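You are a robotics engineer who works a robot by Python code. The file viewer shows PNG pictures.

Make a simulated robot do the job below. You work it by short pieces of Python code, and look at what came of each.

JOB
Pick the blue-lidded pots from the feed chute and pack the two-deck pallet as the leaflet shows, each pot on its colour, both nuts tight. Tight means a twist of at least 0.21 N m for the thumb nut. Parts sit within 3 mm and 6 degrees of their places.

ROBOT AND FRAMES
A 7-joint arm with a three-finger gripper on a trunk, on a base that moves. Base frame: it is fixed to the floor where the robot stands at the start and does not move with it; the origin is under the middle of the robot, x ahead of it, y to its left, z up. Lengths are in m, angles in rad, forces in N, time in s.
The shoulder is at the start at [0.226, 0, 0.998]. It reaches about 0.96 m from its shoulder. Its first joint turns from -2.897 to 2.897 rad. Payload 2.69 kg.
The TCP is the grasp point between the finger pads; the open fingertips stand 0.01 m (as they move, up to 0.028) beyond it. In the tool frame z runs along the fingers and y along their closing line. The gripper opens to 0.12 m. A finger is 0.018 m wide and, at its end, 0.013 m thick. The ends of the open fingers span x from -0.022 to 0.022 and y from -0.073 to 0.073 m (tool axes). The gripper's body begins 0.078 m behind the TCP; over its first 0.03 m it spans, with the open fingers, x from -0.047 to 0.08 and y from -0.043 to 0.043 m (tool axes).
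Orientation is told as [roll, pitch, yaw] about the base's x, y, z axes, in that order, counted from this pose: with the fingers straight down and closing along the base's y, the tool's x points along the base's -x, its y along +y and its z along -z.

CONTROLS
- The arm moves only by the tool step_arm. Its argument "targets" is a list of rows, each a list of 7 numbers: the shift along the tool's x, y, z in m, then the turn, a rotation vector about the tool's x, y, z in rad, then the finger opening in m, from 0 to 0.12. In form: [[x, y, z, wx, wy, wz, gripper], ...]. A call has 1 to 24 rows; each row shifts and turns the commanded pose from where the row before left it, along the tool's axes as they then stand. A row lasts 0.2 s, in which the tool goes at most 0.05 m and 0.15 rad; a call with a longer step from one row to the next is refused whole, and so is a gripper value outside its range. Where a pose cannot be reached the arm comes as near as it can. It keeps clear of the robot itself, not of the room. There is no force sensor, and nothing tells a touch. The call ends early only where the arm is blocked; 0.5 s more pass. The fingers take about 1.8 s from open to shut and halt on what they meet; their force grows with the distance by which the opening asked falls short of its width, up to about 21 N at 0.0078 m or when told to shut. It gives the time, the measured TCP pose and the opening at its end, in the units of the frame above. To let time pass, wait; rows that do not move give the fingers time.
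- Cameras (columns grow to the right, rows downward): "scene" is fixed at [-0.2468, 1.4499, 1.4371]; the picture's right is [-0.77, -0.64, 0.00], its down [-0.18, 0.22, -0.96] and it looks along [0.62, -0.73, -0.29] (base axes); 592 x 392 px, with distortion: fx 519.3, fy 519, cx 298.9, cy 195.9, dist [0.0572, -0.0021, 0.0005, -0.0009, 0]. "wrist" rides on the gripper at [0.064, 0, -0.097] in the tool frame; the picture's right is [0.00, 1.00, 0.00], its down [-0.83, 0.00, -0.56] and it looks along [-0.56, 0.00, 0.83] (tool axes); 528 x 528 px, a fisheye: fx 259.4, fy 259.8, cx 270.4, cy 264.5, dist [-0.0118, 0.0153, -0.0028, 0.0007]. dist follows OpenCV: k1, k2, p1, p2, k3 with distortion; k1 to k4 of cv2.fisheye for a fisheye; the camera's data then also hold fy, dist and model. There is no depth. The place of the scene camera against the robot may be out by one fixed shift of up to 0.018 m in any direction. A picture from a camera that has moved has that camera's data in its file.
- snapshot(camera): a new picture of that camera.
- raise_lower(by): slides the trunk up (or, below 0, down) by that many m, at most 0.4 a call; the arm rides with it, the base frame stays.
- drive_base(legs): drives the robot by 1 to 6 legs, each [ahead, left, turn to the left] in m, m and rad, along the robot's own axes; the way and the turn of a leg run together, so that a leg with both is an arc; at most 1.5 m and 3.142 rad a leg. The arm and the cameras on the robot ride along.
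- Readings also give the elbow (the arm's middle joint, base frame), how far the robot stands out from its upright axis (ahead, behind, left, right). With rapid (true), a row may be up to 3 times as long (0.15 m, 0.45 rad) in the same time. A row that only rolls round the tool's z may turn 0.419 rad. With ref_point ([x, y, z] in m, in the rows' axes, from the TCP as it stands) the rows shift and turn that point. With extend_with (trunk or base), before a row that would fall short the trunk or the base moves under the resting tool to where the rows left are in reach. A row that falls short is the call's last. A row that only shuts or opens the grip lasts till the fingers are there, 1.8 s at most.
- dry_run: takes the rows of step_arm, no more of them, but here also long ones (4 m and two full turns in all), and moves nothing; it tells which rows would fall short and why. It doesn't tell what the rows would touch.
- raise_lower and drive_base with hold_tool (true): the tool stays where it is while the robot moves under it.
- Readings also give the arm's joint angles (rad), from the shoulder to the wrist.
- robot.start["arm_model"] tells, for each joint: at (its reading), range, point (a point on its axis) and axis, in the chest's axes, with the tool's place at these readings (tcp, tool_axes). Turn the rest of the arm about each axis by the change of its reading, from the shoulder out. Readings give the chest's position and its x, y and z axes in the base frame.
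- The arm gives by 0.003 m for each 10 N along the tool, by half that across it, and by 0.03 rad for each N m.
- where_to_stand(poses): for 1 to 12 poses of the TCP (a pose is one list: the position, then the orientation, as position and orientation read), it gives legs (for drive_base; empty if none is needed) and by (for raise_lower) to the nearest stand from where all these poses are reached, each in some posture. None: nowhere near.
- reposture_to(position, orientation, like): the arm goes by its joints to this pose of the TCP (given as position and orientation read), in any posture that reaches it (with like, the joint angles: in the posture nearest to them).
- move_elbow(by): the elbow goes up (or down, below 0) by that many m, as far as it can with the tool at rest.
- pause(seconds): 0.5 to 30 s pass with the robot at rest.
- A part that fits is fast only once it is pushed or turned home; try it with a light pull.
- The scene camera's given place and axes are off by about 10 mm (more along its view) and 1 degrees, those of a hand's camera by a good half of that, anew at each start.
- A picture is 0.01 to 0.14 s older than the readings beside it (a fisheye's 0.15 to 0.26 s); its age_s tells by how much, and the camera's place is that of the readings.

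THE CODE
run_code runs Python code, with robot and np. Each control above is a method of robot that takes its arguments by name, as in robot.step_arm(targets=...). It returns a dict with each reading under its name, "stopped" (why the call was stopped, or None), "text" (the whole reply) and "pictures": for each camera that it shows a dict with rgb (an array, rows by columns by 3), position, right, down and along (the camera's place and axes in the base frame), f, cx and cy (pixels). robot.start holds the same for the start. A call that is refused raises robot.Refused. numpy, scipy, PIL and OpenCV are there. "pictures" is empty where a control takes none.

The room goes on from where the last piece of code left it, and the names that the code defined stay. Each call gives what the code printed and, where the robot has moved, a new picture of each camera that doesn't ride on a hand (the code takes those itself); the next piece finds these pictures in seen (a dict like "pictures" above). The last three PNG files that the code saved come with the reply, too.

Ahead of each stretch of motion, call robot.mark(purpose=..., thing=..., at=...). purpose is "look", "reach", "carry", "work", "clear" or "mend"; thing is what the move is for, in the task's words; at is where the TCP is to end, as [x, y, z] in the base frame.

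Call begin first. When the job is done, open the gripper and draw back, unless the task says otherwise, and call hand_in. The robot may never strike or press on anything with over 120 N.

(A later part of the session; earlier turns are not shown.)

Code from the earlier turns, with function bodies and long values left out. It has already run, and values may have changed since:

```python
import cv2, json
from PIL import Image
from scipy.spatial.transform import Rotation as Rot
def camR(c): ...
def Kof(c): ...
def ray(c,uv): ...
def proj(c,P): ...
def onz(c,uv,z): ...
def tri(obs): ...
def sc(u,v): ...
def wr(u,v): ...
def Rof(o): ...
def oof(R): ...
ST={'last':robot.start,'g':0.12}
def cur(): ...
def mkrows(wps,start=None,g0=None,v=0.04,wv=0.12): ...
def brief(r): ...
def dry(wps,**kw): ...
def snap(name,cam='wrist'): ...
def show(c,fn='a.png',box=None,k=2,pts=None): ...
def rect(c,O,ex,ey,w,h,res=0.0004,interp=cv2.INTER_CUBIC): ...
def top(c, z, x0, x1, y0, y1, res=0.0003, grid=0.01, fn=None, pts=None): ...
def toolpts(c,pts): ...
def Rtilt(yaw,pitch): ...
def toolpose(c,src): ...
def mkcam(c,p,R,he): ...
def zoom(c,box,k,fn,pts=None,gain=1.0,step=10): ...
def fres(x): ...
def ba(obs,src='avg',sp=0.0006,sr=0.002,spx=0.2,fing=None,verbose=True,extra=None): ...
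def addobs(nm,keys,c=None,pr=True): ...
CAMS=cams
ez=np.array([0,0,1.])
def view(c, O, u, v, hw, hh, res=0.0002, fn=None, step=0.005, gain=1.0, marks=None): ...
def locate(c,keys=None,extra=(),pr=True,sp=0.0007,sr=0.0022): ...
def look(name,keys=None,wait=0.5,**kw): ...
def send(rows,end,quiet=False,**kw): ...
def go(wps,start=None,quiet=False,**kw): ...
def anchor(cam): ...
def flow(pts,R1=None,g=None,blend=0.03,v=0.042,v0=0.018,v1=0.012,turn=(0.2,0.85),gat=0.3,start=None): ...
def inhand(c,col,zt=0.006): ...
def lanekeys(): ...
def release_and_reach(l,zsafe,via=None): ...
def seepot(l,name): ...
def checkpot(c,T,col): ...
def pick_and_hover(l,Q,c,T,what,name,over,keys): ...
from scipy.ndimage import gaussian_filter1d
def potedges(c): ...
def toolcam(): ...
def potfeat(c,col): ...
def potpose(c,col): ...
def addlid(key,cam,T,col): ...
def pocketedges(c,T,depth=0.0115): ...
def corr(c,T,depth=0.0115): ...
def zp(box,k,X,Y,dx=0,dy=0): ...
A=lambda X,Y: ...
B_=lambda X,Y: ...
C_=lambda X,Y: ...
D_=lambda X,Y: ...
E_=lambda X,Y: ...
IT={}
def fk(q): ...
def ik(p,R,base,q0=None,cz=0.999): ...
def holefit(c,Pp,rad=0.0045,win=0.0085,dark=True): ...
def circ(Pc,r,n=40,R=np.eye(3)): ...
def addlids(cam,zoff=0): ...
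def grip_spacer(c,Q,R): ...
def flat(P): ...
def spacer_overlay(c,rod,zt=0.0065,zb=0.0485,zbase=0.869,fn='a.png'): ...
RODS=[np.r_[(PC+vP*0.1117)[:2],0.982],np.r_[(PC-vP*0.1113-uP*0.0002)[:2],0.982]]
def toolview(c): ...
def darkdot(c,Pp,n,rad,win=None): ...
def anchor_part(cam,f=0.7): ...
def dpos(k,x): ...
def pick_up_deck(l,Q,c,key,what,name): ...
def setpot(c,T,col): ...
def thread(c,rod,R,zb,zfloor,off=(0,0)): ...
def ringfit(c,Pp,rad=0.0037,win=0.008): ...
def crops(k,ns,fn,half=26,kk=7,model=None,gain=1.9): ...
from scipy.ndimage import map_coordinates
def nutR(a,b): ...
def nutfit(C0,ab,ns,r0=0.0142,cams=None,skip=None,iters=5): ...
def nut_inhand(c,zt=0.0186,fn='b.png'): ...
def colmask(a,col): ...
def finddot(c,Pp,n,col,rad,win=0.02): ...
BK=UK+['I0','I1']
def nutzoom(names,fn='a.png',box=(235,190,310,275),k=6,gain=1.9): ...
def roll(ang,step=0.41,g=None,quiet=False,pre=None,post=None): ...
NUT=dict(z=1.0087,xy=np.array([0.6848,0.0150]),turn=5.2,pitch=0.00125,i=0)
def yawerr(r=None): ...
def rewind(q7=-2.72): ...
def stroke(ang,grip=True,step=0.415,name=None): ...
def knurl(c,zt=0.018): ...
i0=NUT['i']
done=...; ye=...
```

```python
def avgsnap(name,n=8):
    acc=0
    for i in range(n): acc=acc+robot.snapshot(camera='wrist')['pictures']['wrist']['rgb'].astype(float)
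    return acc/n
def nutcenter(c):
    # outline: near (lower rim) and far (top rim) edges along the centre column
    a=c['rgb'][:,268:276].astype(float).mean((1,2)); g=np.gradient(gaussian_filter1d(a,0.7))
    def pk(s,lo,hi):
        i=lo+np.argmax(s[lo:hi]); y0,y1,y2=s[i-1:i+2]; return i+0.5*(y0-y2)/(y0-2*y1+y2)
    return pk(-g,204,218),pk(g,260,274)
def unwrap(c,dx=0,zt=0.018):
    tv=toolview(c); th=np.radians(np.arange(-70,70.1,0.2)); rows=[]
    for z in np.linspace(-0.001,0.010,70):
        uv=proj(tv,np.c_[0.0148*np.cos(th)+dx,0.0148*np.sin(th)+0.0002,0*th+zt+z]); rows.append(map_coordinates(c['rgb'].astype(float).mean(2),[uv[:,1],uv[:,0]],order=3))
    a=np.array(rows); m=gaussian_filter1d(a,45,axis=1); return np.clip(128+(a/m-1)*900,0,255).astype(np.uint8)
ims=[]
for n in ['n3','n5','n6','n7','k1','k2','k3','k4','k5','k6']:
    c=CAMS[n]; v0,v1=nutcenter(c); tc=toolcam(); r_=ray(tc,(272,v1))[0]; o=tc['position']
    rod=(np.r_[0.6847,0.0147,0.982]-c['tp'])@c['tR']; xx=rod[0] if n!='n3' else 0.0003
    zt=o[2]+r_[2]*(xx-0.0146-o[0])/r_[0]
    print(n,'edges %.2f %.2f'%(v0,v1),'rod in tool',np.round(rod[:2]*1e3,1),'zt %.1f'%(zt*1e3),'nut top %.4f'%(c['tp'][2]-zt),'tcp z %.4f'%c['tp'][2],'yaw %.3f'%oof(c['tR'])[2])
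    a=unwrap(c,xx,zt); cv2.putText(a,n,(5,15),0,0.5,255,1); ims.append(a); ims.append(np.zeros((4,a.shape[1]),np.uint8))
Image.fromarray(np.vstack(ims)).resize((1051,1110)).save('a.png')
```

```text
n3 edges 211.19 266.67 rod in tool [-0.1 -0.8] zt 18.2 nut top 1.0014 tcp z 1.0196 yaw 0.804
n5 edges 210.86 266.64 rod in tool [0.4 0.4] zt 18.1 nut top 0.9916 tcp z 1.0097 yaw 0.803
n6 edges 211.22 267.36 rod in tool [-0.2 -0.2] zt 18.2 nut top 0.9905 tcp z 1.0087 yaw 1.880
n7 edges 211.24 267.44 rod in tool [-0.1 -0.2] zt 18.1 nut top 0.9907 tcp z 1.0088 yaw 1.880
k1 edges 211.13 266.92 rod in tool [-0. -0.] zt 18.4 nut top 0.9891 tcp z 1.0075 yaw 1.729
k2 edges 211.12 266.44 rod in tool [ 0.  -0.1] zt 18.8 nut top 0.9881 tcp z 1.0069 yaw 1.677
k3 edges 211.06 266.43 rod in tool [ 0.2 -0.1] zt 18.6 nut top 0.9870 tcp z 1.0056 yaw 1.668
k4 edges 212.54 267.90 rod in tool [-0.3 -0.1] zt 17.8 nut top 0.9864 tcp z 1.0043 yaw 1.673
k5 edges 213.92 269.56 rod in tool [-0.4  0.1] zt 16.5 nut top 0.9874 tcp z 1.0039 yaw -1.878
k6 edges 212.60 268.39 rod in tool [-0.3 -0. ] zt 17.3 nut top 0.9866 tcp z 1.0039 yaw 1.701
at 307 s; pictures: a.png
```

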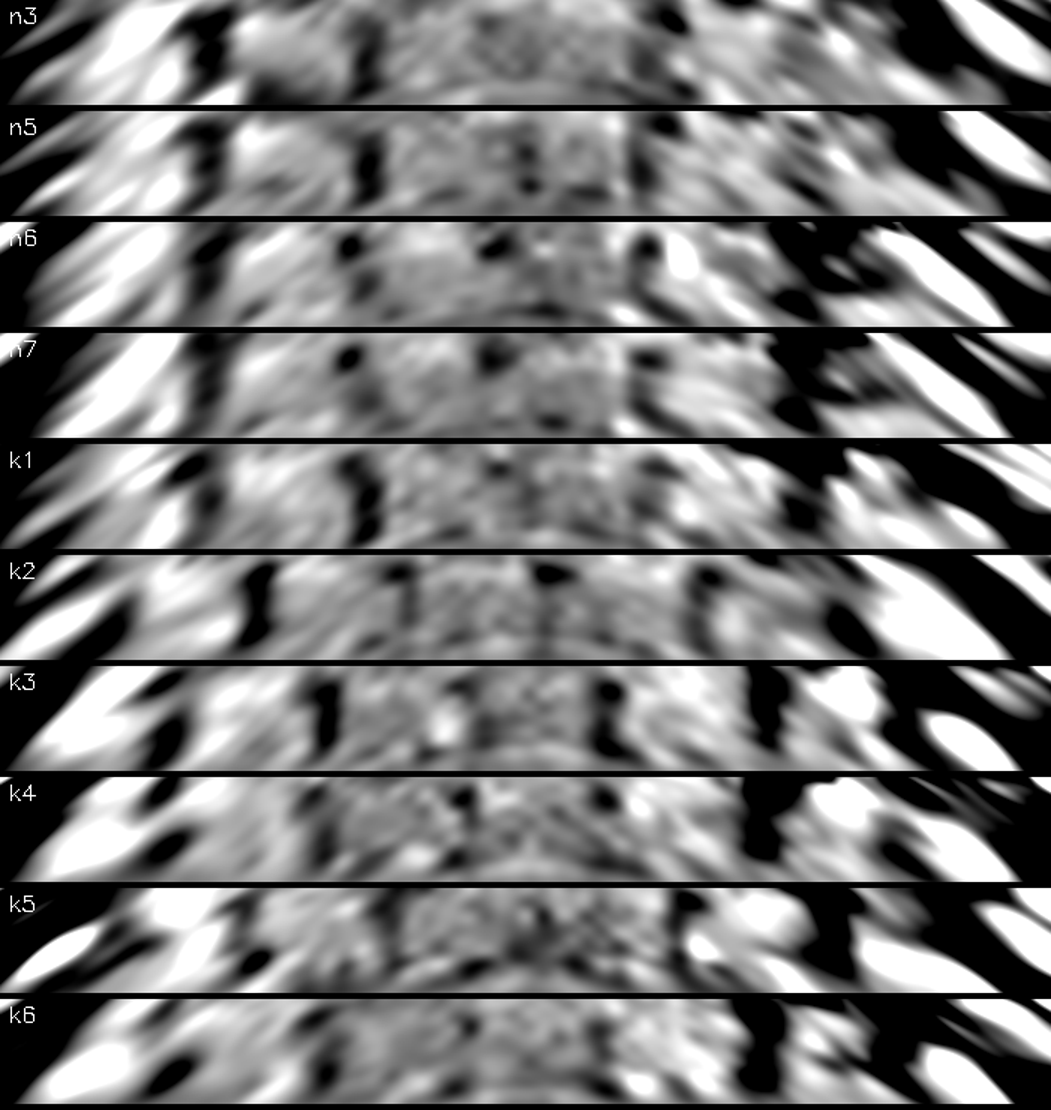

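```python
def phase(c):
    v0,v1=nutcenter(c); tc=toolcam(); r_=ray(tc,(272,v1))[0]; o=tc['position']; zt=o[2]+r_[2]*(-0.0003-0.0146-o[0])/r_[0]
    tv=toolview(c); th=np.radians(np.arange(-45,45,0.25)); out=0
    for z in np.linspace(0.001,0.006,10):
        uv=proj(tv,np.c_[0.0148*np.cos(th)-0.0003,0.0148*np.sin(th)+0.0002,0*th+zt+z]); out=out+map_coordinates(c['rgb'].astype(float).mean(2),[uv[:,1],uv[:,0]],order=3)
    s=np.log(out); s=-(s-gaussian_filter1d(s,24)); w=np.hanning(len(s))**0.5; z=(s*w*np.exp(1j*18*th)).sum()
    return np.degrees(np.angle(z))/18%20
def worldphase(c): return (np.degrees(-oof(c['tR'])[2])+phase(c))%20
for n in ['n5','n6','k1','k2','k3','k4','k5','k6']: print(n,'rel %.1f world %.1f'%(phase(CAMS[n]),worldphase(CAMS[n])))
def twist(a,name):
    r=roll(a,step=0.03,quiet=True); e0=yawerr(); c0=locate(snap(name+'a'),BK,pr=False)
    c=look(name,BK,pr=False); f=lambda c:Rot.from_matrix(ST['cmd'][1].T@c['tR']).as_rotvec()[2]
    print(name,'read %.4f %.4f cam %.4f %.4f'%(e0,yawerr(),f(c0),f(c)),'q7',r['joint angles'][6],'rel %.1f world %.1f'%(phase(c),worldphase(c)),'open',ST['last']['opening'],c['tp'])
for i in range(3): twist(0.06,'t%d'%i)
```

```text
n5 rel 17.8 world 11.8
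n6 rel 16.4 world 8.7
k1 rel 17.8 world 18.7
k2 rel 4.0 world 7.9
k3 rel 12.8 world 17.2
k4 rel 11.3 world 15.4
k5 rel 1.4 world 9.1
k6 rel 11.4 world 14.0
t0 read -0.0038 0.0022 cam -0.0138 -0.0008 q7 2.71 rel 8.2 world 13.8 open 0.0293 [0.6846 0.0141 1.0038]
t1 read -0.0008 0.0022 cam -0.0140 0.0006 q7 2.758 rel 7.9 world 17.1 open 0.0293 [0.6846 0.0144 1.0039]
t2 read 0.0002 0.0032 cam -0.0206 0.0003 q7 2.827 rel 6.8 world 19.4 open 0.0293 [0.6846 0.0139 1.0038]
at 311 s; pictures: scene
```

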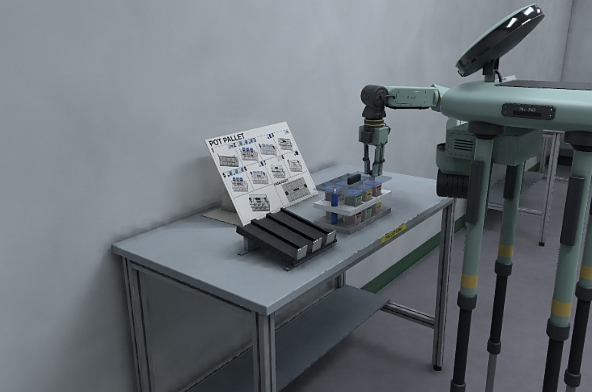

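```python
def knurlfig(ns,fn='a.png'):
    ims=[]
    for n in ns:
        c=CAMS[n]; v0,v1=nutcenter(c); tc=toolcam(); r_=ray(tc,(272,v1))[0]; o=tc['position']; zt=o[2]+r_[2]*(-0.0003-0.0146-o[0])/r_[0]
        a=unwrap(c,-0.0003,zt); cv2.putText(a,n,(5,15),0,0.5,255,1); ims.append(a); ims.append(np.zeros((4,a.shape[1]),np.uint8))
        print(n,'edges %.2f %.2f'%(v0,v1),'top %.4f'%(c['tp'][2]-zt),'yaw deg %.2f'%np.degrees(oof(c['tR'])[2]))
    im=np.vstack(ims); Image.fromarray(im).resize((1051,int(im.shape[0]*1.5))).save(fn)
knurlfig(['k4','k6','t0','t1','t2']); nutzoom(['k6','t0','t1','t2'],'b.png',box=(215,185,330,300),k=4,gain=2.1)
```

```text
k4 edges 212.54 267.90 top 0.9864 yaw deg 95.85
k6 edges 212.60 268.39 top 0.9865 yaw deg 97.45
t0 edges 212.76 268.88 top 0.9868 yaw deg 94.37
t1 edges 212.95 268.87 top 0.9870 yaw deg 90.85
t2 edges 213.06 268.94 top 0.9869 yaw deg 87.43
at 311 s; pictures: a.png, b.png
```

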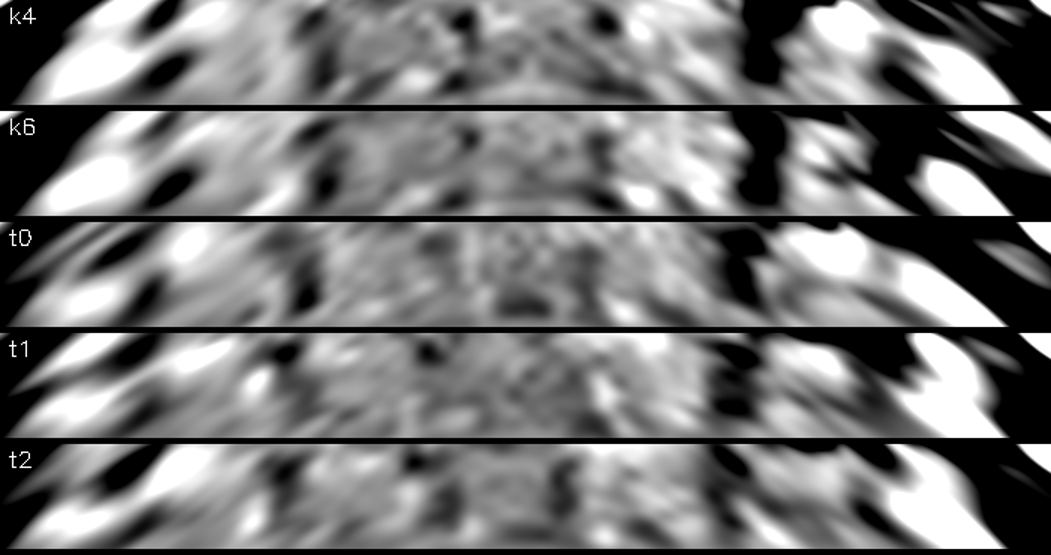

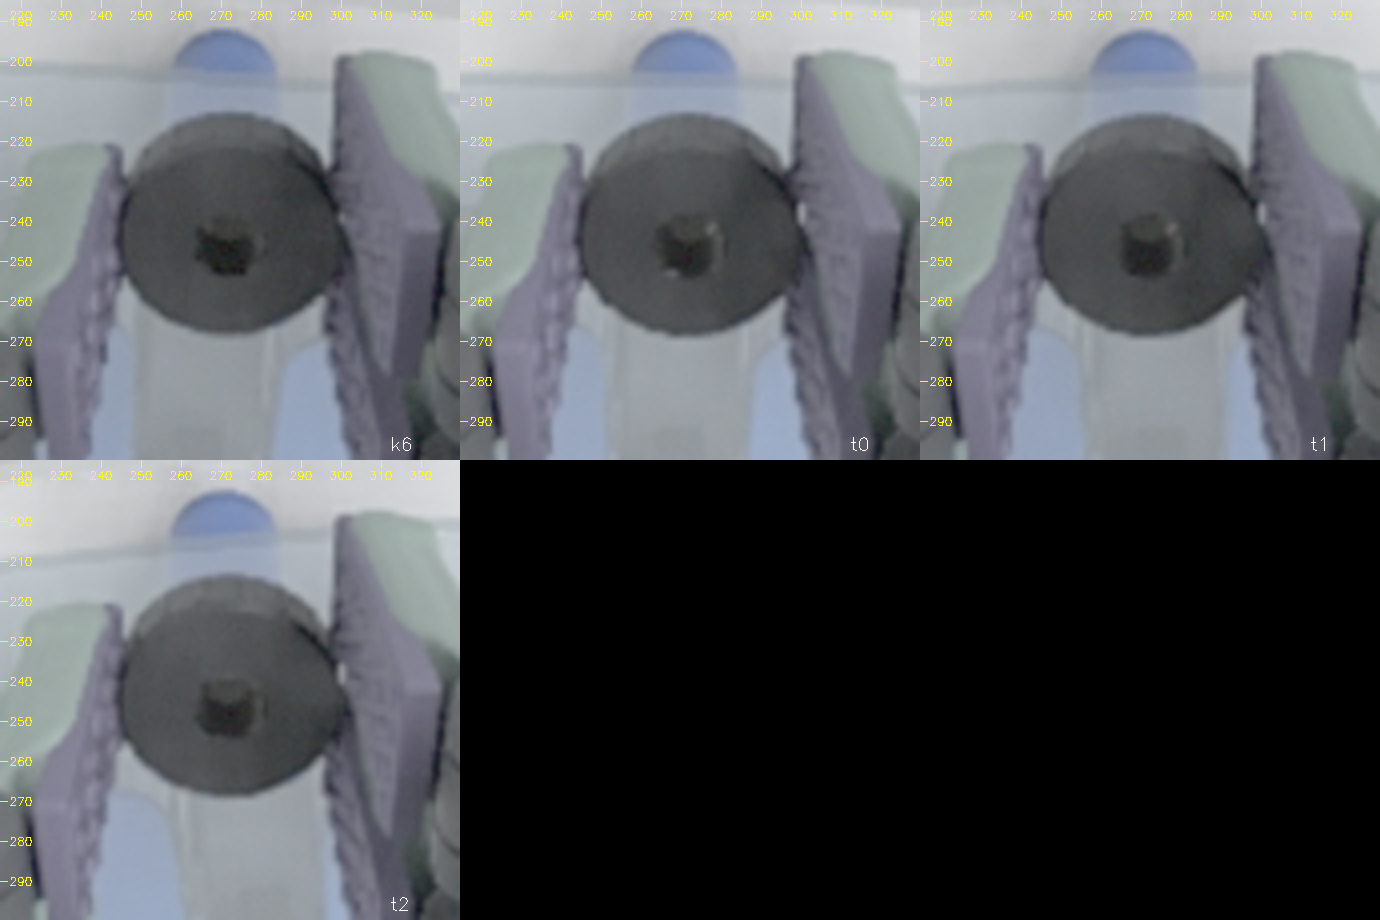

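```python
p,R=ST['cmd']; print(p)
go([dict(p=[p[0],p[1],1.0005]),dict(p=[p[0],p[1],0.9972],n=2)])
c=look('t3',BK,pr=False); print(c['tp'],'give mm %.1f'%((c['tp'][2]-0.9972)*1e3),nutcenter(CAMS['t2']),nutcenter(c))
```

```text
[0.6848 0.015  1.004 ]
t 311.7 p [0.6847, 0.0144, 1.0037] o [-0.001, -0.001, 1.521] open 0.0293 q [1.236, 2.068, -0.972, 2.257, -0.815, 1.653, 2.831] elb [0.5371, -0.3099, 1.1884] stopped None
  err mm [-0.1 -0.6  6.5] rot [ 0.001  -0.001  -0.0052]
[0.6846 0.014  1.0037] give mm 6.5 (np.float64(213.05727832900502), np.float64(268.9383106268951)) (np.float64(213.0501551571804), np.float64(268.93507649494984))
at 312 s; pictures: scene
```

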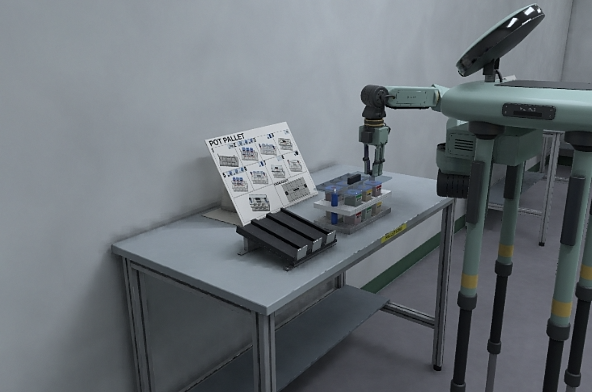

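```python
x1=nutfit(IT['N1'],[0.09,0.18],['s3','s4','s5','s6','n1','r3','r4','r8','n3'])
x1b=nutfit(IT['N1'],[0.09,0.18],['s3','s4','s5','s6','n1'])
x2b=nutfit(IT['N2'],[0.0,0.0],['s1','s3','s5','s6','n1'])
Rn=nutR(*x1[3:5]); crops('N1',['n1','n2','n3','s3'],'a.png',half=30,kk=6,model=np.vstack([circ(x1[:3],x1[5],20,Rn),circ(x1[:3]-Rn[:,2]*0.009,x1[5],20,Rn)]))
n1=np.array([0.185,-0.09,1]); n1/=np.linalg.norm(n1)
def Raxis(n,yaw):
    y=np.array([-np.sin(yaw),np.cos(yaw),0]); z=-n; y=y-z*(y@z); y/=np.linalg.norm(y); return np.c_[np.cross(y,z),y,z]
RN1=Raxis(n1,-0.25); print(oof(RN1))
for h in (0.018,0.05,0.1): print(ik(IT['N1']+n1*h,RN1,[0.18,-0.031,0],cz=0.997))
```

```text
C [ 0.9522 -0.1561  0.8702] rot [0.0791 0.1402] r 0.01456807907815443 n [ 0.1396 -0.0787  0.9871] sd [0.0002 0.0002 0.0006 0.0054 0.0067 0.0001] 327 rms 0.40885524866041156
C [ 0.9521 -0.1564  0.8714] rot [0.0632 0.1199] r 0.014406018195415963 n [ 0.1195 -0.063   0.9908] sd [0.0002 0.0003 0.0007 0.0081 0.0112 0.0001] 176 rms 0.4133794754932513
C [ 0.9403 -0.2765  0.8692] rot [-0.0121 -0.0475] r 0.014378597499828703 n [-0.0475  0.012   0.9988] sd [0.0003 0.0007 0.0011 0.0106 0.009  0.0001] 194 rms 0.3928128799373594
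[ 0.0406  0.1989 -0.25  ]
(array([ 0.8887,  1.85  , -1.6214,  1.2637, -1.1387,  1.7444, -2.4984]), np.float64(4.6810003847291735e-14))
(array([ 0.8616,  1.85  , -1.5506,  1.1912, -1.1675,  1.8307, -2.5112]), np.float64(2.7746226473673096e-13))
(array([ 0.8028,  1.9513, -1.6057,  1.0497, -1.0814,  1.8787, -2.587 ]), np.float64(5.0486235436735196e-05))
at 312 s; pictures: a.png
```

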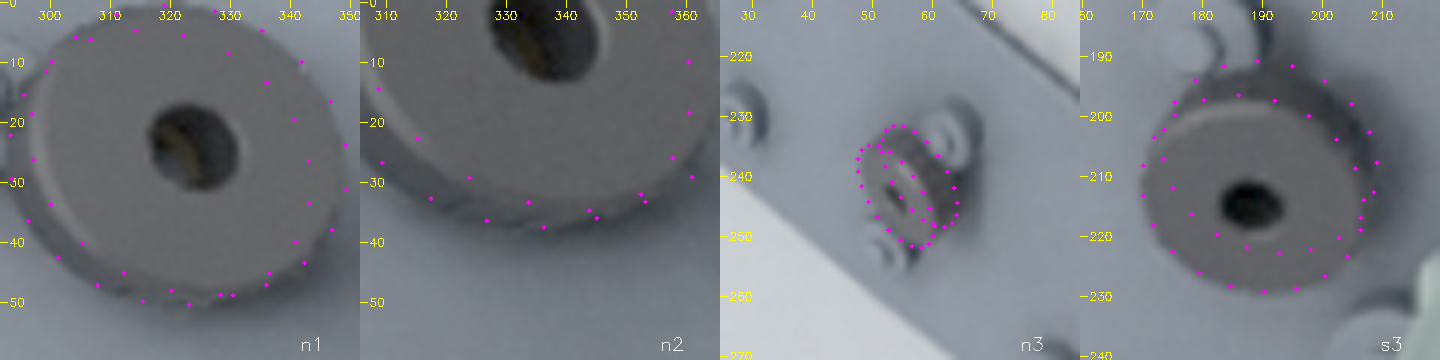

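```python
def flow2(pts,R1,spin,g=None,blend=0.03,tilt=(0.5,0.95),wv=0.135,lead=0):
    """like flow, but turns by about `spin` rad (anticlockwise from above) the long way round"""
    p,R=ST['cmd']
    fine=flow(pts,None,blend=blend,v=0.002,v0=0.002,v1=0.002) if False else None
    Q=[p]+[np.array(x,float) for x in pts]; D=[Q[0]]; bl=blend if np.iterable(blend) else [blend]*len(Q)
    for i in range(1,len(Q)-1):
        a,b,c=Q[i-1],Q[i],Q[i+1]; la,lc=np.linalg.norm(b-a),np.linalg.norm(c-b)
        ra=min(bl[i-1],la*(0.95 if i==1 else 0.5)); rc=min(bl[i-1],lc*(0.95 if i==len(Q)-2 else 0.5))
        A=b+(a-b)*ra/la; C=b+(c-b)*rc/lc
        for t in np.linspace(0,1,15): D.append((1-t)**2*A+2*t*(1-t)*b+t*t*C)
    D.append(Q[-1]); D=np.array(D); s=np.r_[0,np.cumsum(np.linalg.norm(np.diff(D,axis=0),axis=1))]; Lt=s[-1]
    def split(R):
        z=-R[:,2]; ax=np.cross(ez,z); tv=ax/max(np.linalg.norm(ax),1e-9)*np.arcsin(min(1,np.linalg.norm(ax))); return tv,oof(Rot.from_rotvec(-tv).as_matrix()@R)[2]
    t0,y0=split(R); t1,y1=split(R1); dy=y1-y0; dy+=2*np.pi*np.round((spin-dy)/2/np.pi)
    n=max(int(np.ceil(abs(dy)/wv))+1+lead,int(np.ceil(Lt/0.038))+2)
    st=np.array([min(1,0.4+0.3*i,0.3+0.3*(n-1-i)) for i in range(n)]); ss=np.cumsum(st)*Lt/st.sum(); out=[]
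    for i,x in enumerate(ss):
        f=np.clip((i+1-lead)/(n-1-lead),0,1); u=np.clip((x/Lt-tilt[0])/(tilt[1]-tilt[0]),0,1)
        w=dict(p=[np.interp(x,s,D[:,j]) for j in range(3)],R=Rot.from_rotvec(t0+(t1-t0)*u).as_matrix()@Rtilt(y0+dy*f,0),v=0.0495,wv=0.1495)
        if g is not None: w['g']=g
        out.append(w)
    return out
n1=np.array([0.178,-0.083,1]); n1/=np.linalg.norm(n1); RN1=Raxis(n1,-0.25); N=np.array([0.9524,-0.1561,0.8693])
p,R=ST['cmd']; p=np.array([0.6847,0.0146,1.004])
robot.mark(purpose='clear',thing='thumb nut on the right rod',at=[p[0],p[1],1.045])
go([dict(p=p),dict(g=0.038)],quiet=True)
robot.mark(purpose='reach',thing='second thumb nut',at=list(N+n1*0.0184))
wp=flow2([[p[0],p[1],1.055],[0.86,-0.12,1.02],N+n1*0.095,N+n1*0.048],RN1,4.5,blend=[0.025,0.06,0.03]); print(len(wp))
assert 'every row' in dry(wp,start=ST['cmd'])['text']
go(wp); c=look('m1',BK); show(c)
a=view(CAMS['n1'],np.array([0.9404,-0.2775,0.8671]),-CAMS['n1']['tR'][:,0],CAMS['n1']['tR'][:,1],0.022,0.022,0.00007,gain=2,marks=[('c',0,0,0.0148),('c',0,0,0.004)])
b=view(c,N,-c['tR'][:,0],c['tR'][:,1],0.022,0.022,0.00007,gain=2,marks=[('c',0,0,0.0148),('c',0,0,0.004)]); Image.fromarray(np.hstack([a,b])).save('b.png')
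```

```text
35
35 every row is in reach
t 320.8 p [0.9601, -0.1609, 0.9162] o [0.04, 0.192, -0.256] open 0.0381 q [0.878, 1.833, -1.524, 1.216, -1.194, 1.836, -2.492] elb [0.6543, -0.2755, 1.0926] stopped None
  err mm [-0.7 -0.9 -0.2] rot [ 0.0044  0.0002 -0.0068]
at 321 s; pictures: scene, a.png, b.png
```

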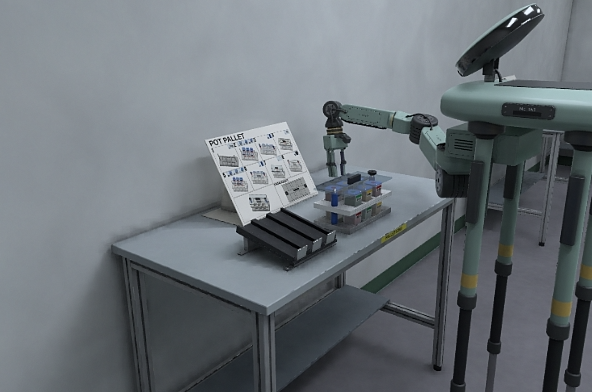

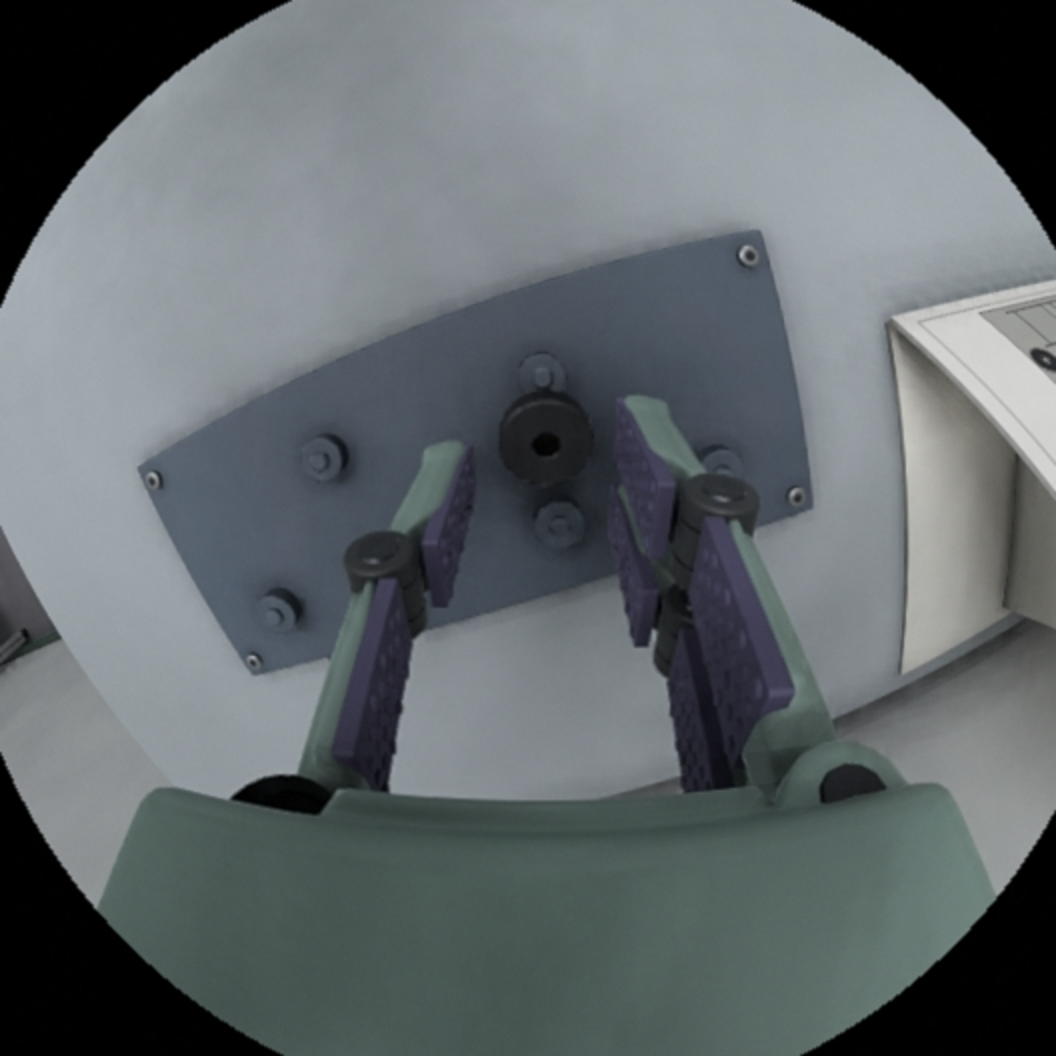

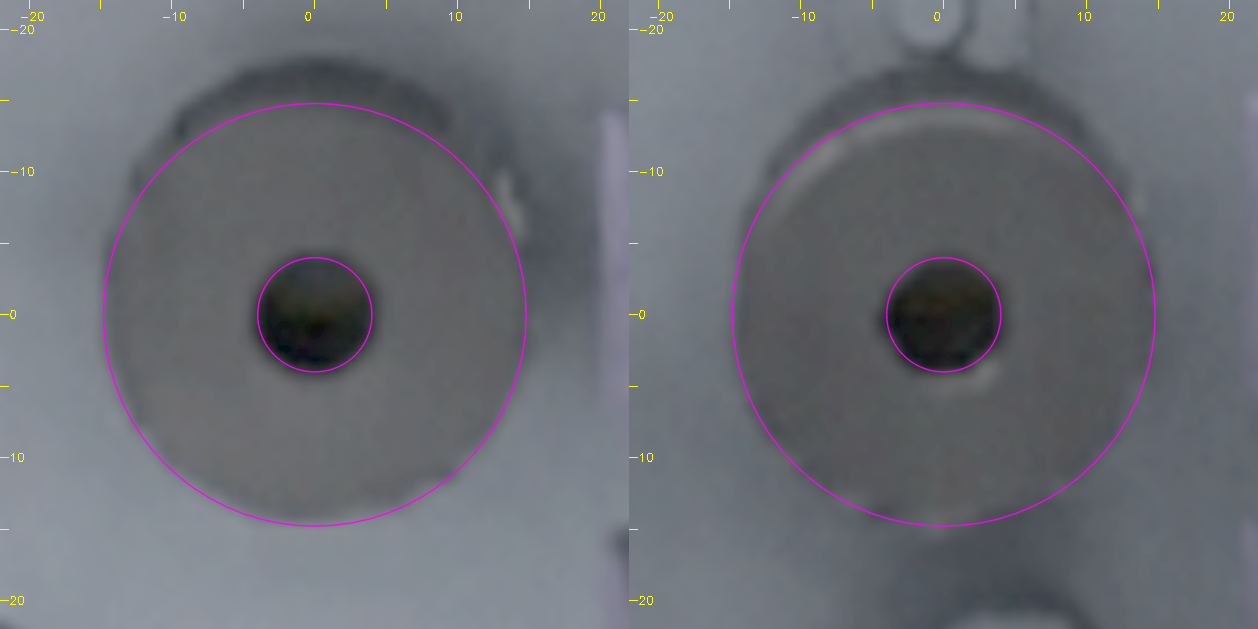

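```python
anchor_part(CAMS['m1'],0.85); G=N+n1*0.0186-RN1[:,0]*0.0003
go([dict(p=G+n1*0.018,R=RN1),dict(p=G+n1*0.007),dict(p=G+n1*0.002),dict(p=G)])
r=go([dict(g=0.0)]); assert 0.028<r['opening']<0.031
c=snap('m2'); print(nutcenter(c))
p,R=ST['cmd']; H=RODS[0]+ez*(0.033+0.006); RT=Rtilt(1.3,0)
robot.mark(purpose='carry',thing='thumb nut onto the left rod',at=list(RODS[0]+ez*0.028))
wp=flow([p+n1*0.03,[0.935,-0.13,0.99],[0.80,0.06,1.05],H+ez*0.022,H],RT,blend=[0.012,0.04,0.05,0.018],v0=0.01,v1=0.007,turn=(0.08,0.93))
d=dry(wp,start=ST['cmd']); assert 'every row' in d['text']
go(wp); c=look('m3',BK); print(c['tp']-H,oof(c['tR'])-oof(RT),nutcenter(c),(RODS[0]-c['tp'])@c['tR']); show(c,'b.png',pts=proj(c,RODS)); nutzoom(['n3','m2','m3'])
```

```text
t 322.5 p [0.9573, -0.1589, 0.888] o [0.032, 0.184, -0.25] open 0.0381 q [0.902, 1.798, -1.539, 1.283, -1.22, 1.789, -2.471] elb [0.6506, -0.2843, 1.0772] stopped None
  err mm [ 1.4 -1.2  0.5] rot [-0.0052 -0.0055  0.0007]
t 323.3 p [0.9574, -0.1589, 0.888] o [0.032, 0.184, -0.25] open 0.0292 q [0.902, 1.798, -1.539, 1.283, -1.22, 1.789, -2.471] elb [0.6517, -0.2822, 1.079] stopped None
  err mm [ 1.5 -1.2  0.5] rot [-0.0052 -0.0055  0.0007]
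(np.float64(207.40842173986593), np.float64(271.20614084302184))
20 every row is in reach
t 327.7 p [0.6746, 0.2368, 1.0199] o [-0.003, -0.001, 1.297] open 0.0292 q [0.326, 1.965, -1.096, 1.967, -1.012, 1.815, -2.628] elb [0.7287, -0.1055, 1.1494] stopped None
  err mm [ 0.6 -1.5 -1.1] rot [ 0.0002 -0.0032 -0.003 ]
locate ['U00', 'U10', 'U11', 'I1'] d [-0.3 -0.1 -0.2 -0.  -0.5 -0.4] rms 0.05 tcp [0.6742 0.237  1.0198] [-0.0039 -0.0008  1.2992]
[ 0.0002 -0.0013 -0.0012] [-0.0039 -0.0008 -0.0008] (np.float64(210.16049711551477), np.float64(265.00024219657354)) [-0.0011  0.0007  0.0378]
at 328 s; pictures: scene, b.png, a.png
```

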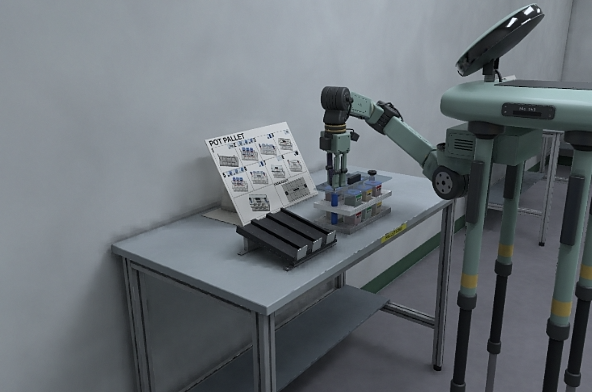

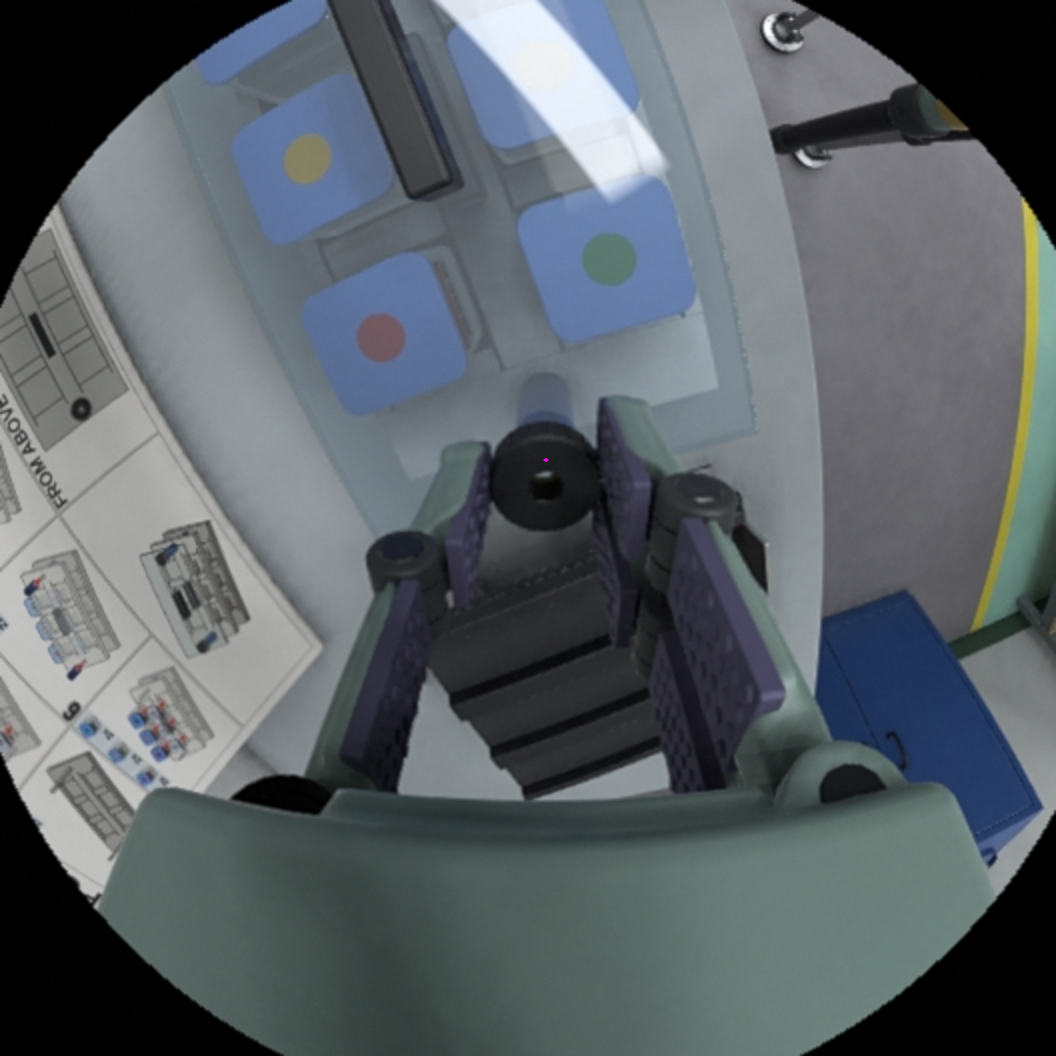

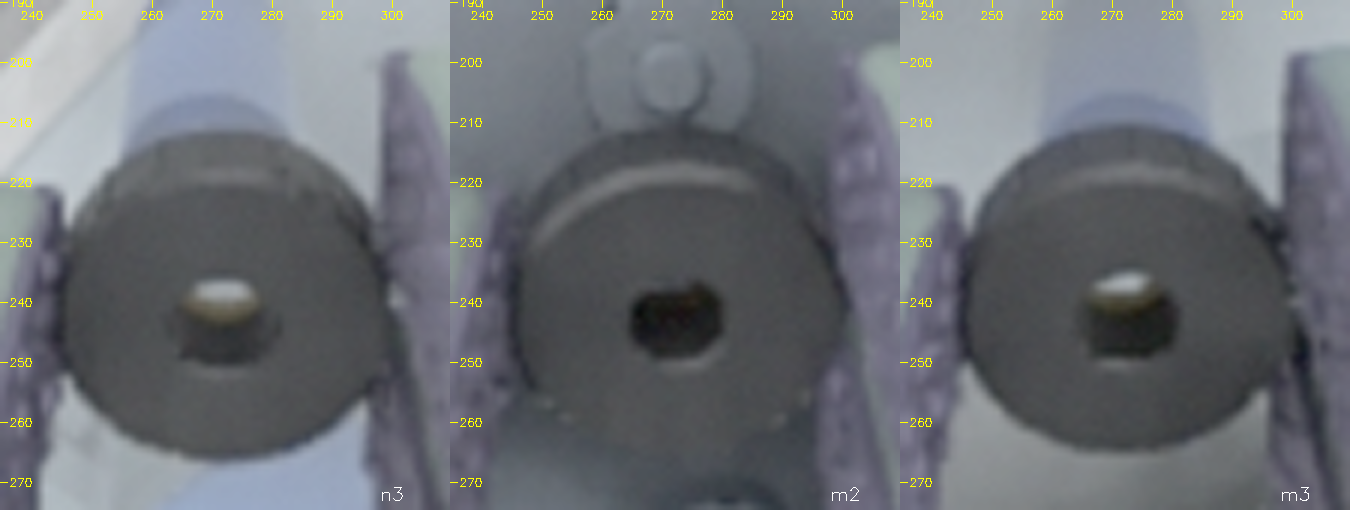

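```python
c=CAMS['m3']; anchor_part(c,0.9)
xy=(RODS[0]-RT@np.array([0.0004,0.0003,0]))[:2]
go([dict(p=[*xy,1.017],R=RT),dict(p=[*xy,1.014]),dict(p=[*xy,1.011]),dict(p=[*xy,1.0084],n=2)])
c=look('m4',BK); print(c['tp']-ST['cmd'][0],nutcenter(c),(RODS[0]-c['tp'])@c['tR']); nutzoom(['n5','m3','m4'])
```

```text
t 329.4 p [0.6733, 0.2391, 1.0108] o [-0.003, -0.001, 1.297] open 0.0292 q [0.323, 1.955, -1.11, 1.979, -1.025, 1.805, -2.623] elb [0.7286, -0.1042, 1.1449] stopped None
  err mm [-1.1  0.5  2.4] rot [ 0.0002 -0.0032 -0.003 ]
locate ['U00', 'U10', 'U11', 'I1'] d [ 0.3 -0.3  0.9 -0.6 -1.   0. ] rms 0.05 tcp [0.674  0.2384 1.0117] [-0.0062  0.0003  1.2984]
[-0.0004 -0.0002  0.0033] (np.float64(209.56986595669093), np.float64(264.9468020198147)) [0.0001 0.0002 0.0297]
at 330 s; pictures: scene, a.png
```

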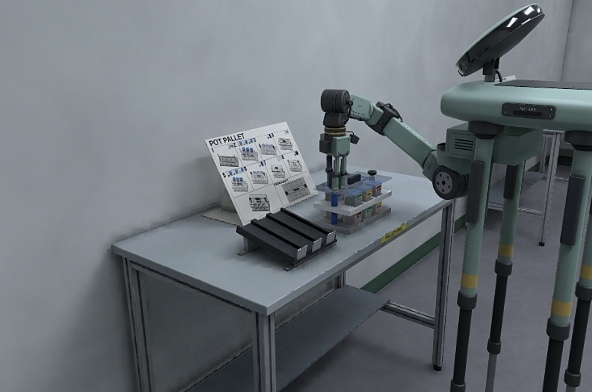

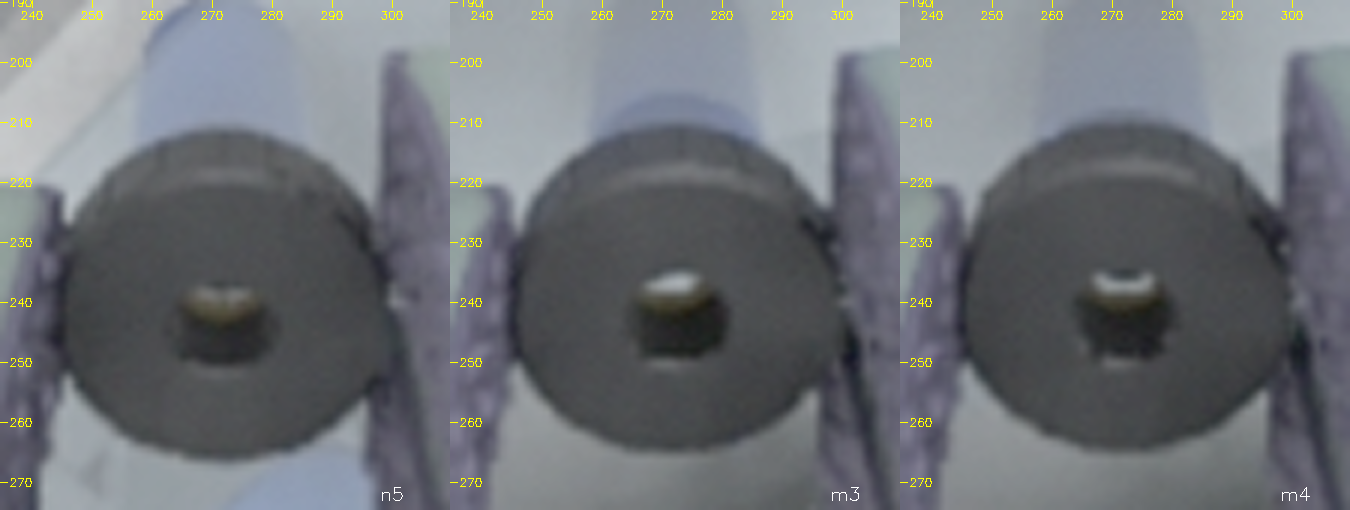

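```python
robot.mark(purpose='work',thing='thumb nut on the left rod',at=[0.674,0.2384,1.005])
p,R=ST['cmd']; rows,end=mkrows([dict(p=[0.6741,0.2384,1.0092])],start=ST['cmd']); ang=5.3; n=15
rows+=[[0,0,0,0,0,ang/n,0.0]]*n
d=robot.dry_run(targets=rows); assert 'every row' in d['text'],d['text']
send(rows,(end[0],end[1]@Rot.from_rotvec([0,0,ang]).as_matrix(),0.0))
c=look('m5',BK); print(c['tp'],nutcenter(c),phase(CAMS['m4']),phase(c))
p,R=ST['cmd']; go([dict(p=[p[0],p[1],c['tp'][2]+0.003],n=2)])
c=look('m6',BK); print(c['tp'],c['tp']-ST['cmd'][0],nutcenter(c)); nutzoom(['m4','m5','m6'])
```

```text
t 333.6 p [0.6731, 0.2391, 1.0116] o [0.004, -0.003, 2.29] open 0.0292 q [0.358, 2.019, -1.147, 1.977, -0.979, 1.74, 2.621] elb [0.7151, -0.1095, 1.1682] stopped None
  err mm [-1.   0.7  2.4] rot [-0.0004  0.005   0.0068]
locate ['U00', 'U01', 'U10', 'U11'] d [-0.1 -0.8 -0.   0.1  0.1 -0.6] rms 0.11 tcp [0.674  0.2385 1.0105] [ 0.0047 -0.0018  2.2929]
[0.674  0.2385 1.0105] (np.float64(209.6303561580484), np.float64(265.2603999172213)) 2.2706646024931443 1.946401239944352
t 334.7 p [0.6731, 0.2392, 1.0116] o [0.005, -0.002, 2.29] open 0.0292 q [0.358, 2.021, -1.145, 1.977, -0.977, 1.742, 2.625] elb [0.7151, -0.1095, 1.1682] stopped None
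  err mm [-1.   0.8 -1.9] rot [-0.0018  0.0051  0.0068]
locate ['U00', 'U01', 'U10', 'U11'] d [-0.  -0.9  0.  -0.1  0.2 -0.8] rms 0.11 tcp [0.674  0.2386 1.0106] [ 0.005  -0.0006  2.2925]
[0.674  0.2386 1.0106] [-0.0001  0.0002 -0.0029] (np.float64(209.72155096324), np.float64(265.27219948321584))
at 335 s; pictures: scene, a.png
```

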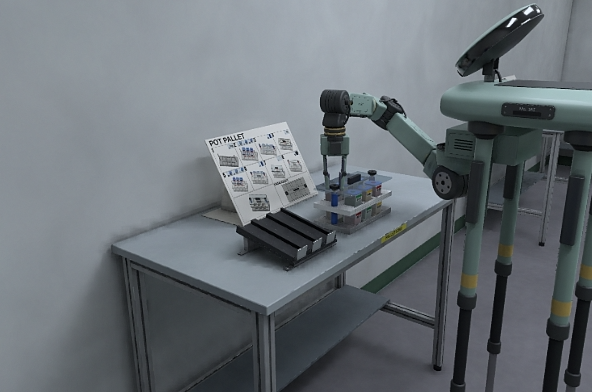

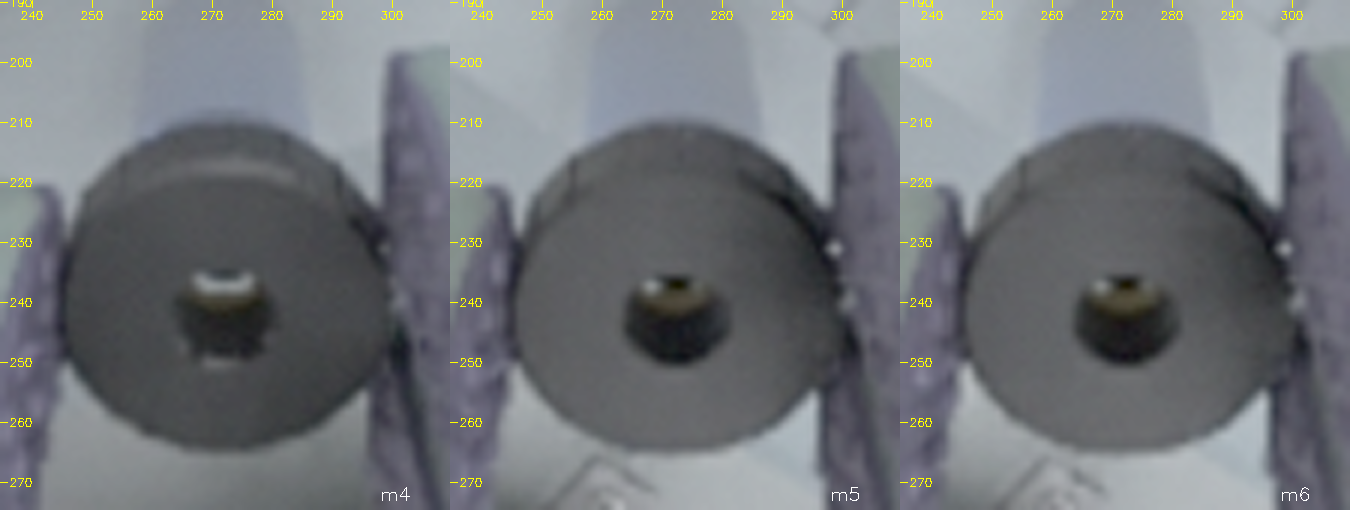

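```python
NUT=dict(z=1.0087,xy=np.array([0.6741,0.2385]),turn=5.3,pitch=0.00125,i=10)
def nuttop(c):
    v0,v1=nutcenter(c); tc=toolcam(); r_=ray(tc,(272,v1))[0]; o=tc['position']; xx=((np.r_[0.674,0.2385,0.982]-c['tp'])@c['tR'])[0]
    return c['tp'][2]-(o[2]+r_[2]*(xx-0.0146-o[0])/r_[0])
w0=worldphase(CAMS['m6']); print(w0,nuttop(CAMS['m6']))
for i in range(3):
    rewind(); c,ye=stroke(5.4); w=worldphase(c); print('   knurl step %.1f (9.4 if no slip)'%((w-w0)%20),'top %.4f'%nuttop(c)); w0=w
knurlfig(['m6','k11','k12','k13'])
```

```text
10.945066714587455 0.990627349804877
k11 t 343.2 turns 1.70 tcp [0.6737 0.2389 1.007 ] dz vs plan -0.7 lag read 0.0012 cam -0.0030 q7 2.684 open 0.0298
   knurl step 8.8 (9.4 if no slip) top 0.9894
k12 t 351.7 turns 2.56 tcp [0.6737 0.2388 1.006 ] dz vs plan -0.5 lag read 0.0002 cam -0.0013 q7 2.672 open 0.0293
   knurl step 10.0 (9.4 if no slip) top 0.9884
k13 t 360.2 turns 3.42 tcp [0.6736 0.2389 1.0049] dz vs plan -0.6 lag read 0.0002 cam -0.0035 q7 2.658 open 0.0297
   knurl step 7.1 (9.4 if no slip) top 0.9875
m6 edges 209.72 265.27 top 0.9901 yaw deg 131.35
k11 edges 210.56 267.08 top 0.9883 yaw deg 127.72
k12 edges 211.10 267.14 top 0.9874 yaw deg 127.85
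k13 edges 210.89 267.11 top 0.9862 yaw deg 127.52
at 360 s; pictures: scene, a.png
```

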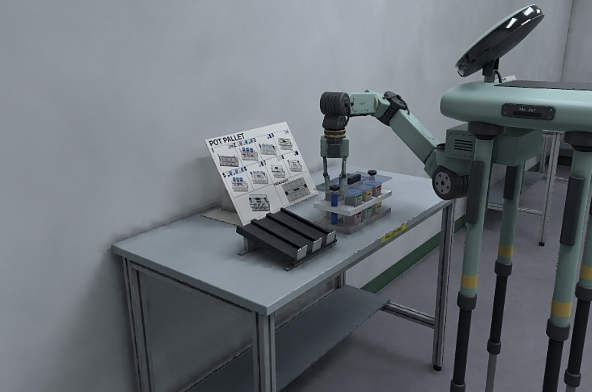

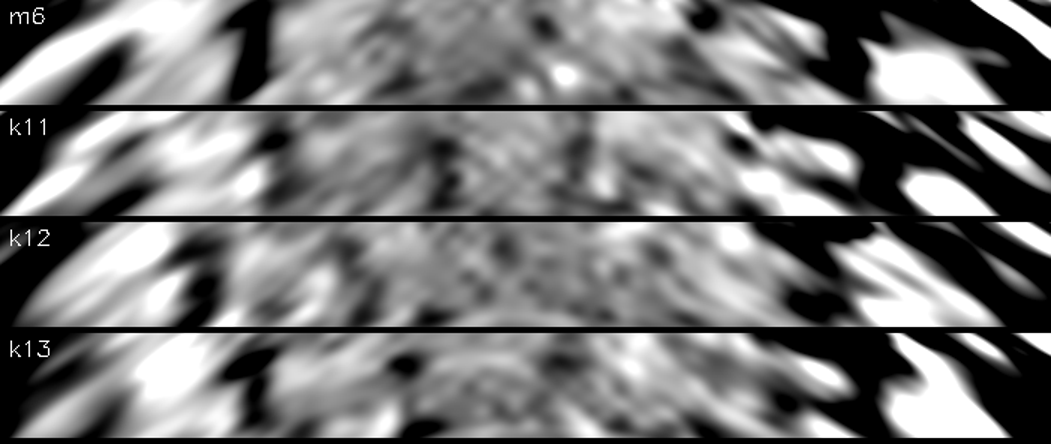

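```python
NUT['z']+=0.0004
rewind(-2.76)
c,ye=stroke(3.8); print('   rel %.1f world %.1f top %.4f'%(phase(c),worldphase(c),nuttop(c)))
c,ye=stroke(1.22,grip=False,step=0.15); print('   rel %.1f world %.1f top %.4f'%(phase(c),worldphase(c),nuttop(c)))
c,ye=stroke(0.17,grip=False,step=0.04); print('   rel %.1f world %.1f top %.4f'%(phase(c),worldphase(c),nuttop(c)))
knurlfig(['k13','k14','k15','k16'])
```

```text
k14 t 367.9 turns 4.03 tcp [0.6736 0.2379 1.0047] dz vs plan -0.4 lag read -0.0010 cam -0.0018 q7 1.072 open 0.0292
   rel 12.7 world 12.6 top 0.9885
k15 t 370.6 turns 4.22 tcp [0.6741 0.2383 1.0042] dz vs plan -0.7 lag read -0.0068 cam -0.0084 q7 2.295 open 0.0292
   rel 3.2 world 12.6 top 0.9866
k16 t 372.5 turns 4.25 tcp [0.674  0.2382 1.0047] dz vs plan -0.2 lag read -0.0028 cam -0.0061 q7 2.447 open 0.0292
   rel 13.7 world 12.9 top 0.9867
k13 edges 210.89 267.11 top 0.9862 yaw deg 127.52
k14 edges 211.31 267.95 top 0.9869 yaw deg -139.87
k15 edges 212.38 267.95 top 0.9864 yaw deg 150.61
k16 edges 212.34 267.89 top 0.9868 yaw deg 140.74
at 372 s; pictures: scene, a.png
```

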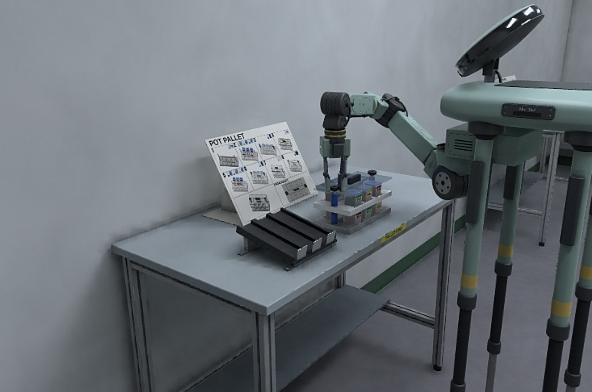

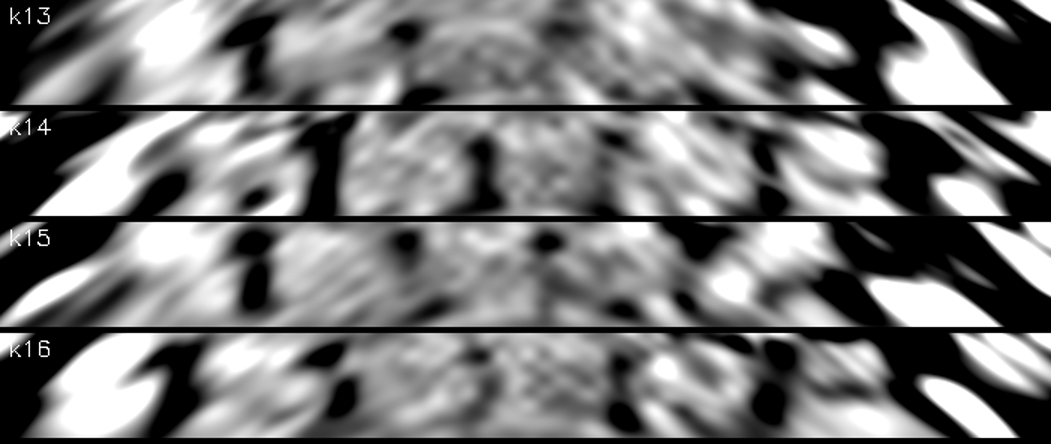

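```python
p,R=ST['cmd']; E=np.array([0.80,0.15,1.09])
robot.mark(purpose='clear',thing='finished pallet',at=list(E))
go([dict(p=[p[0],p[1],1.0047],g=0.042),dict(g=0.042),dict(g=0.042)],quiet=True)
wp=flow([[p[0],p[1],1.075],E],Rtilt(np.pi+0.05,0),g=0.12,blend=0.04,gat=0.2,turn=(0.2,0.95))
assert 'every row' in dry(wp,start=ST['cmd'])['text']
go(wp); c=look('f1',BK); show(c)
sn=snap('fin','scene'); zoom(sn,(300,160,410,245),11,'b.png')
```

```text
11 every row is in reach
t 376.2 p [0.8005, 0.1506, 1.0899] o [-0.001, 0.0, -3.09] open 0.1199 q [0.49, 1.981, -1.051, 1.635, -1.077, 2.014, 1.319] elb [0.705, -0.1546, 1.1564] stopped None
  err mm [ 0.5  0.6 -0.1] rot [0.001  0.0001 0.0016]
locate ['U00', 'U02', 'U11', 'I0', 'I1'] d [ 0.1  0.1  1.1  0.3 -0.1  1.6] rms 0.08 tcp [0.8004 0.1509 1.0901] [ 0.001   0.0014 -3.0888]
at 377 s; pictures: scene, a.png, b.png
```

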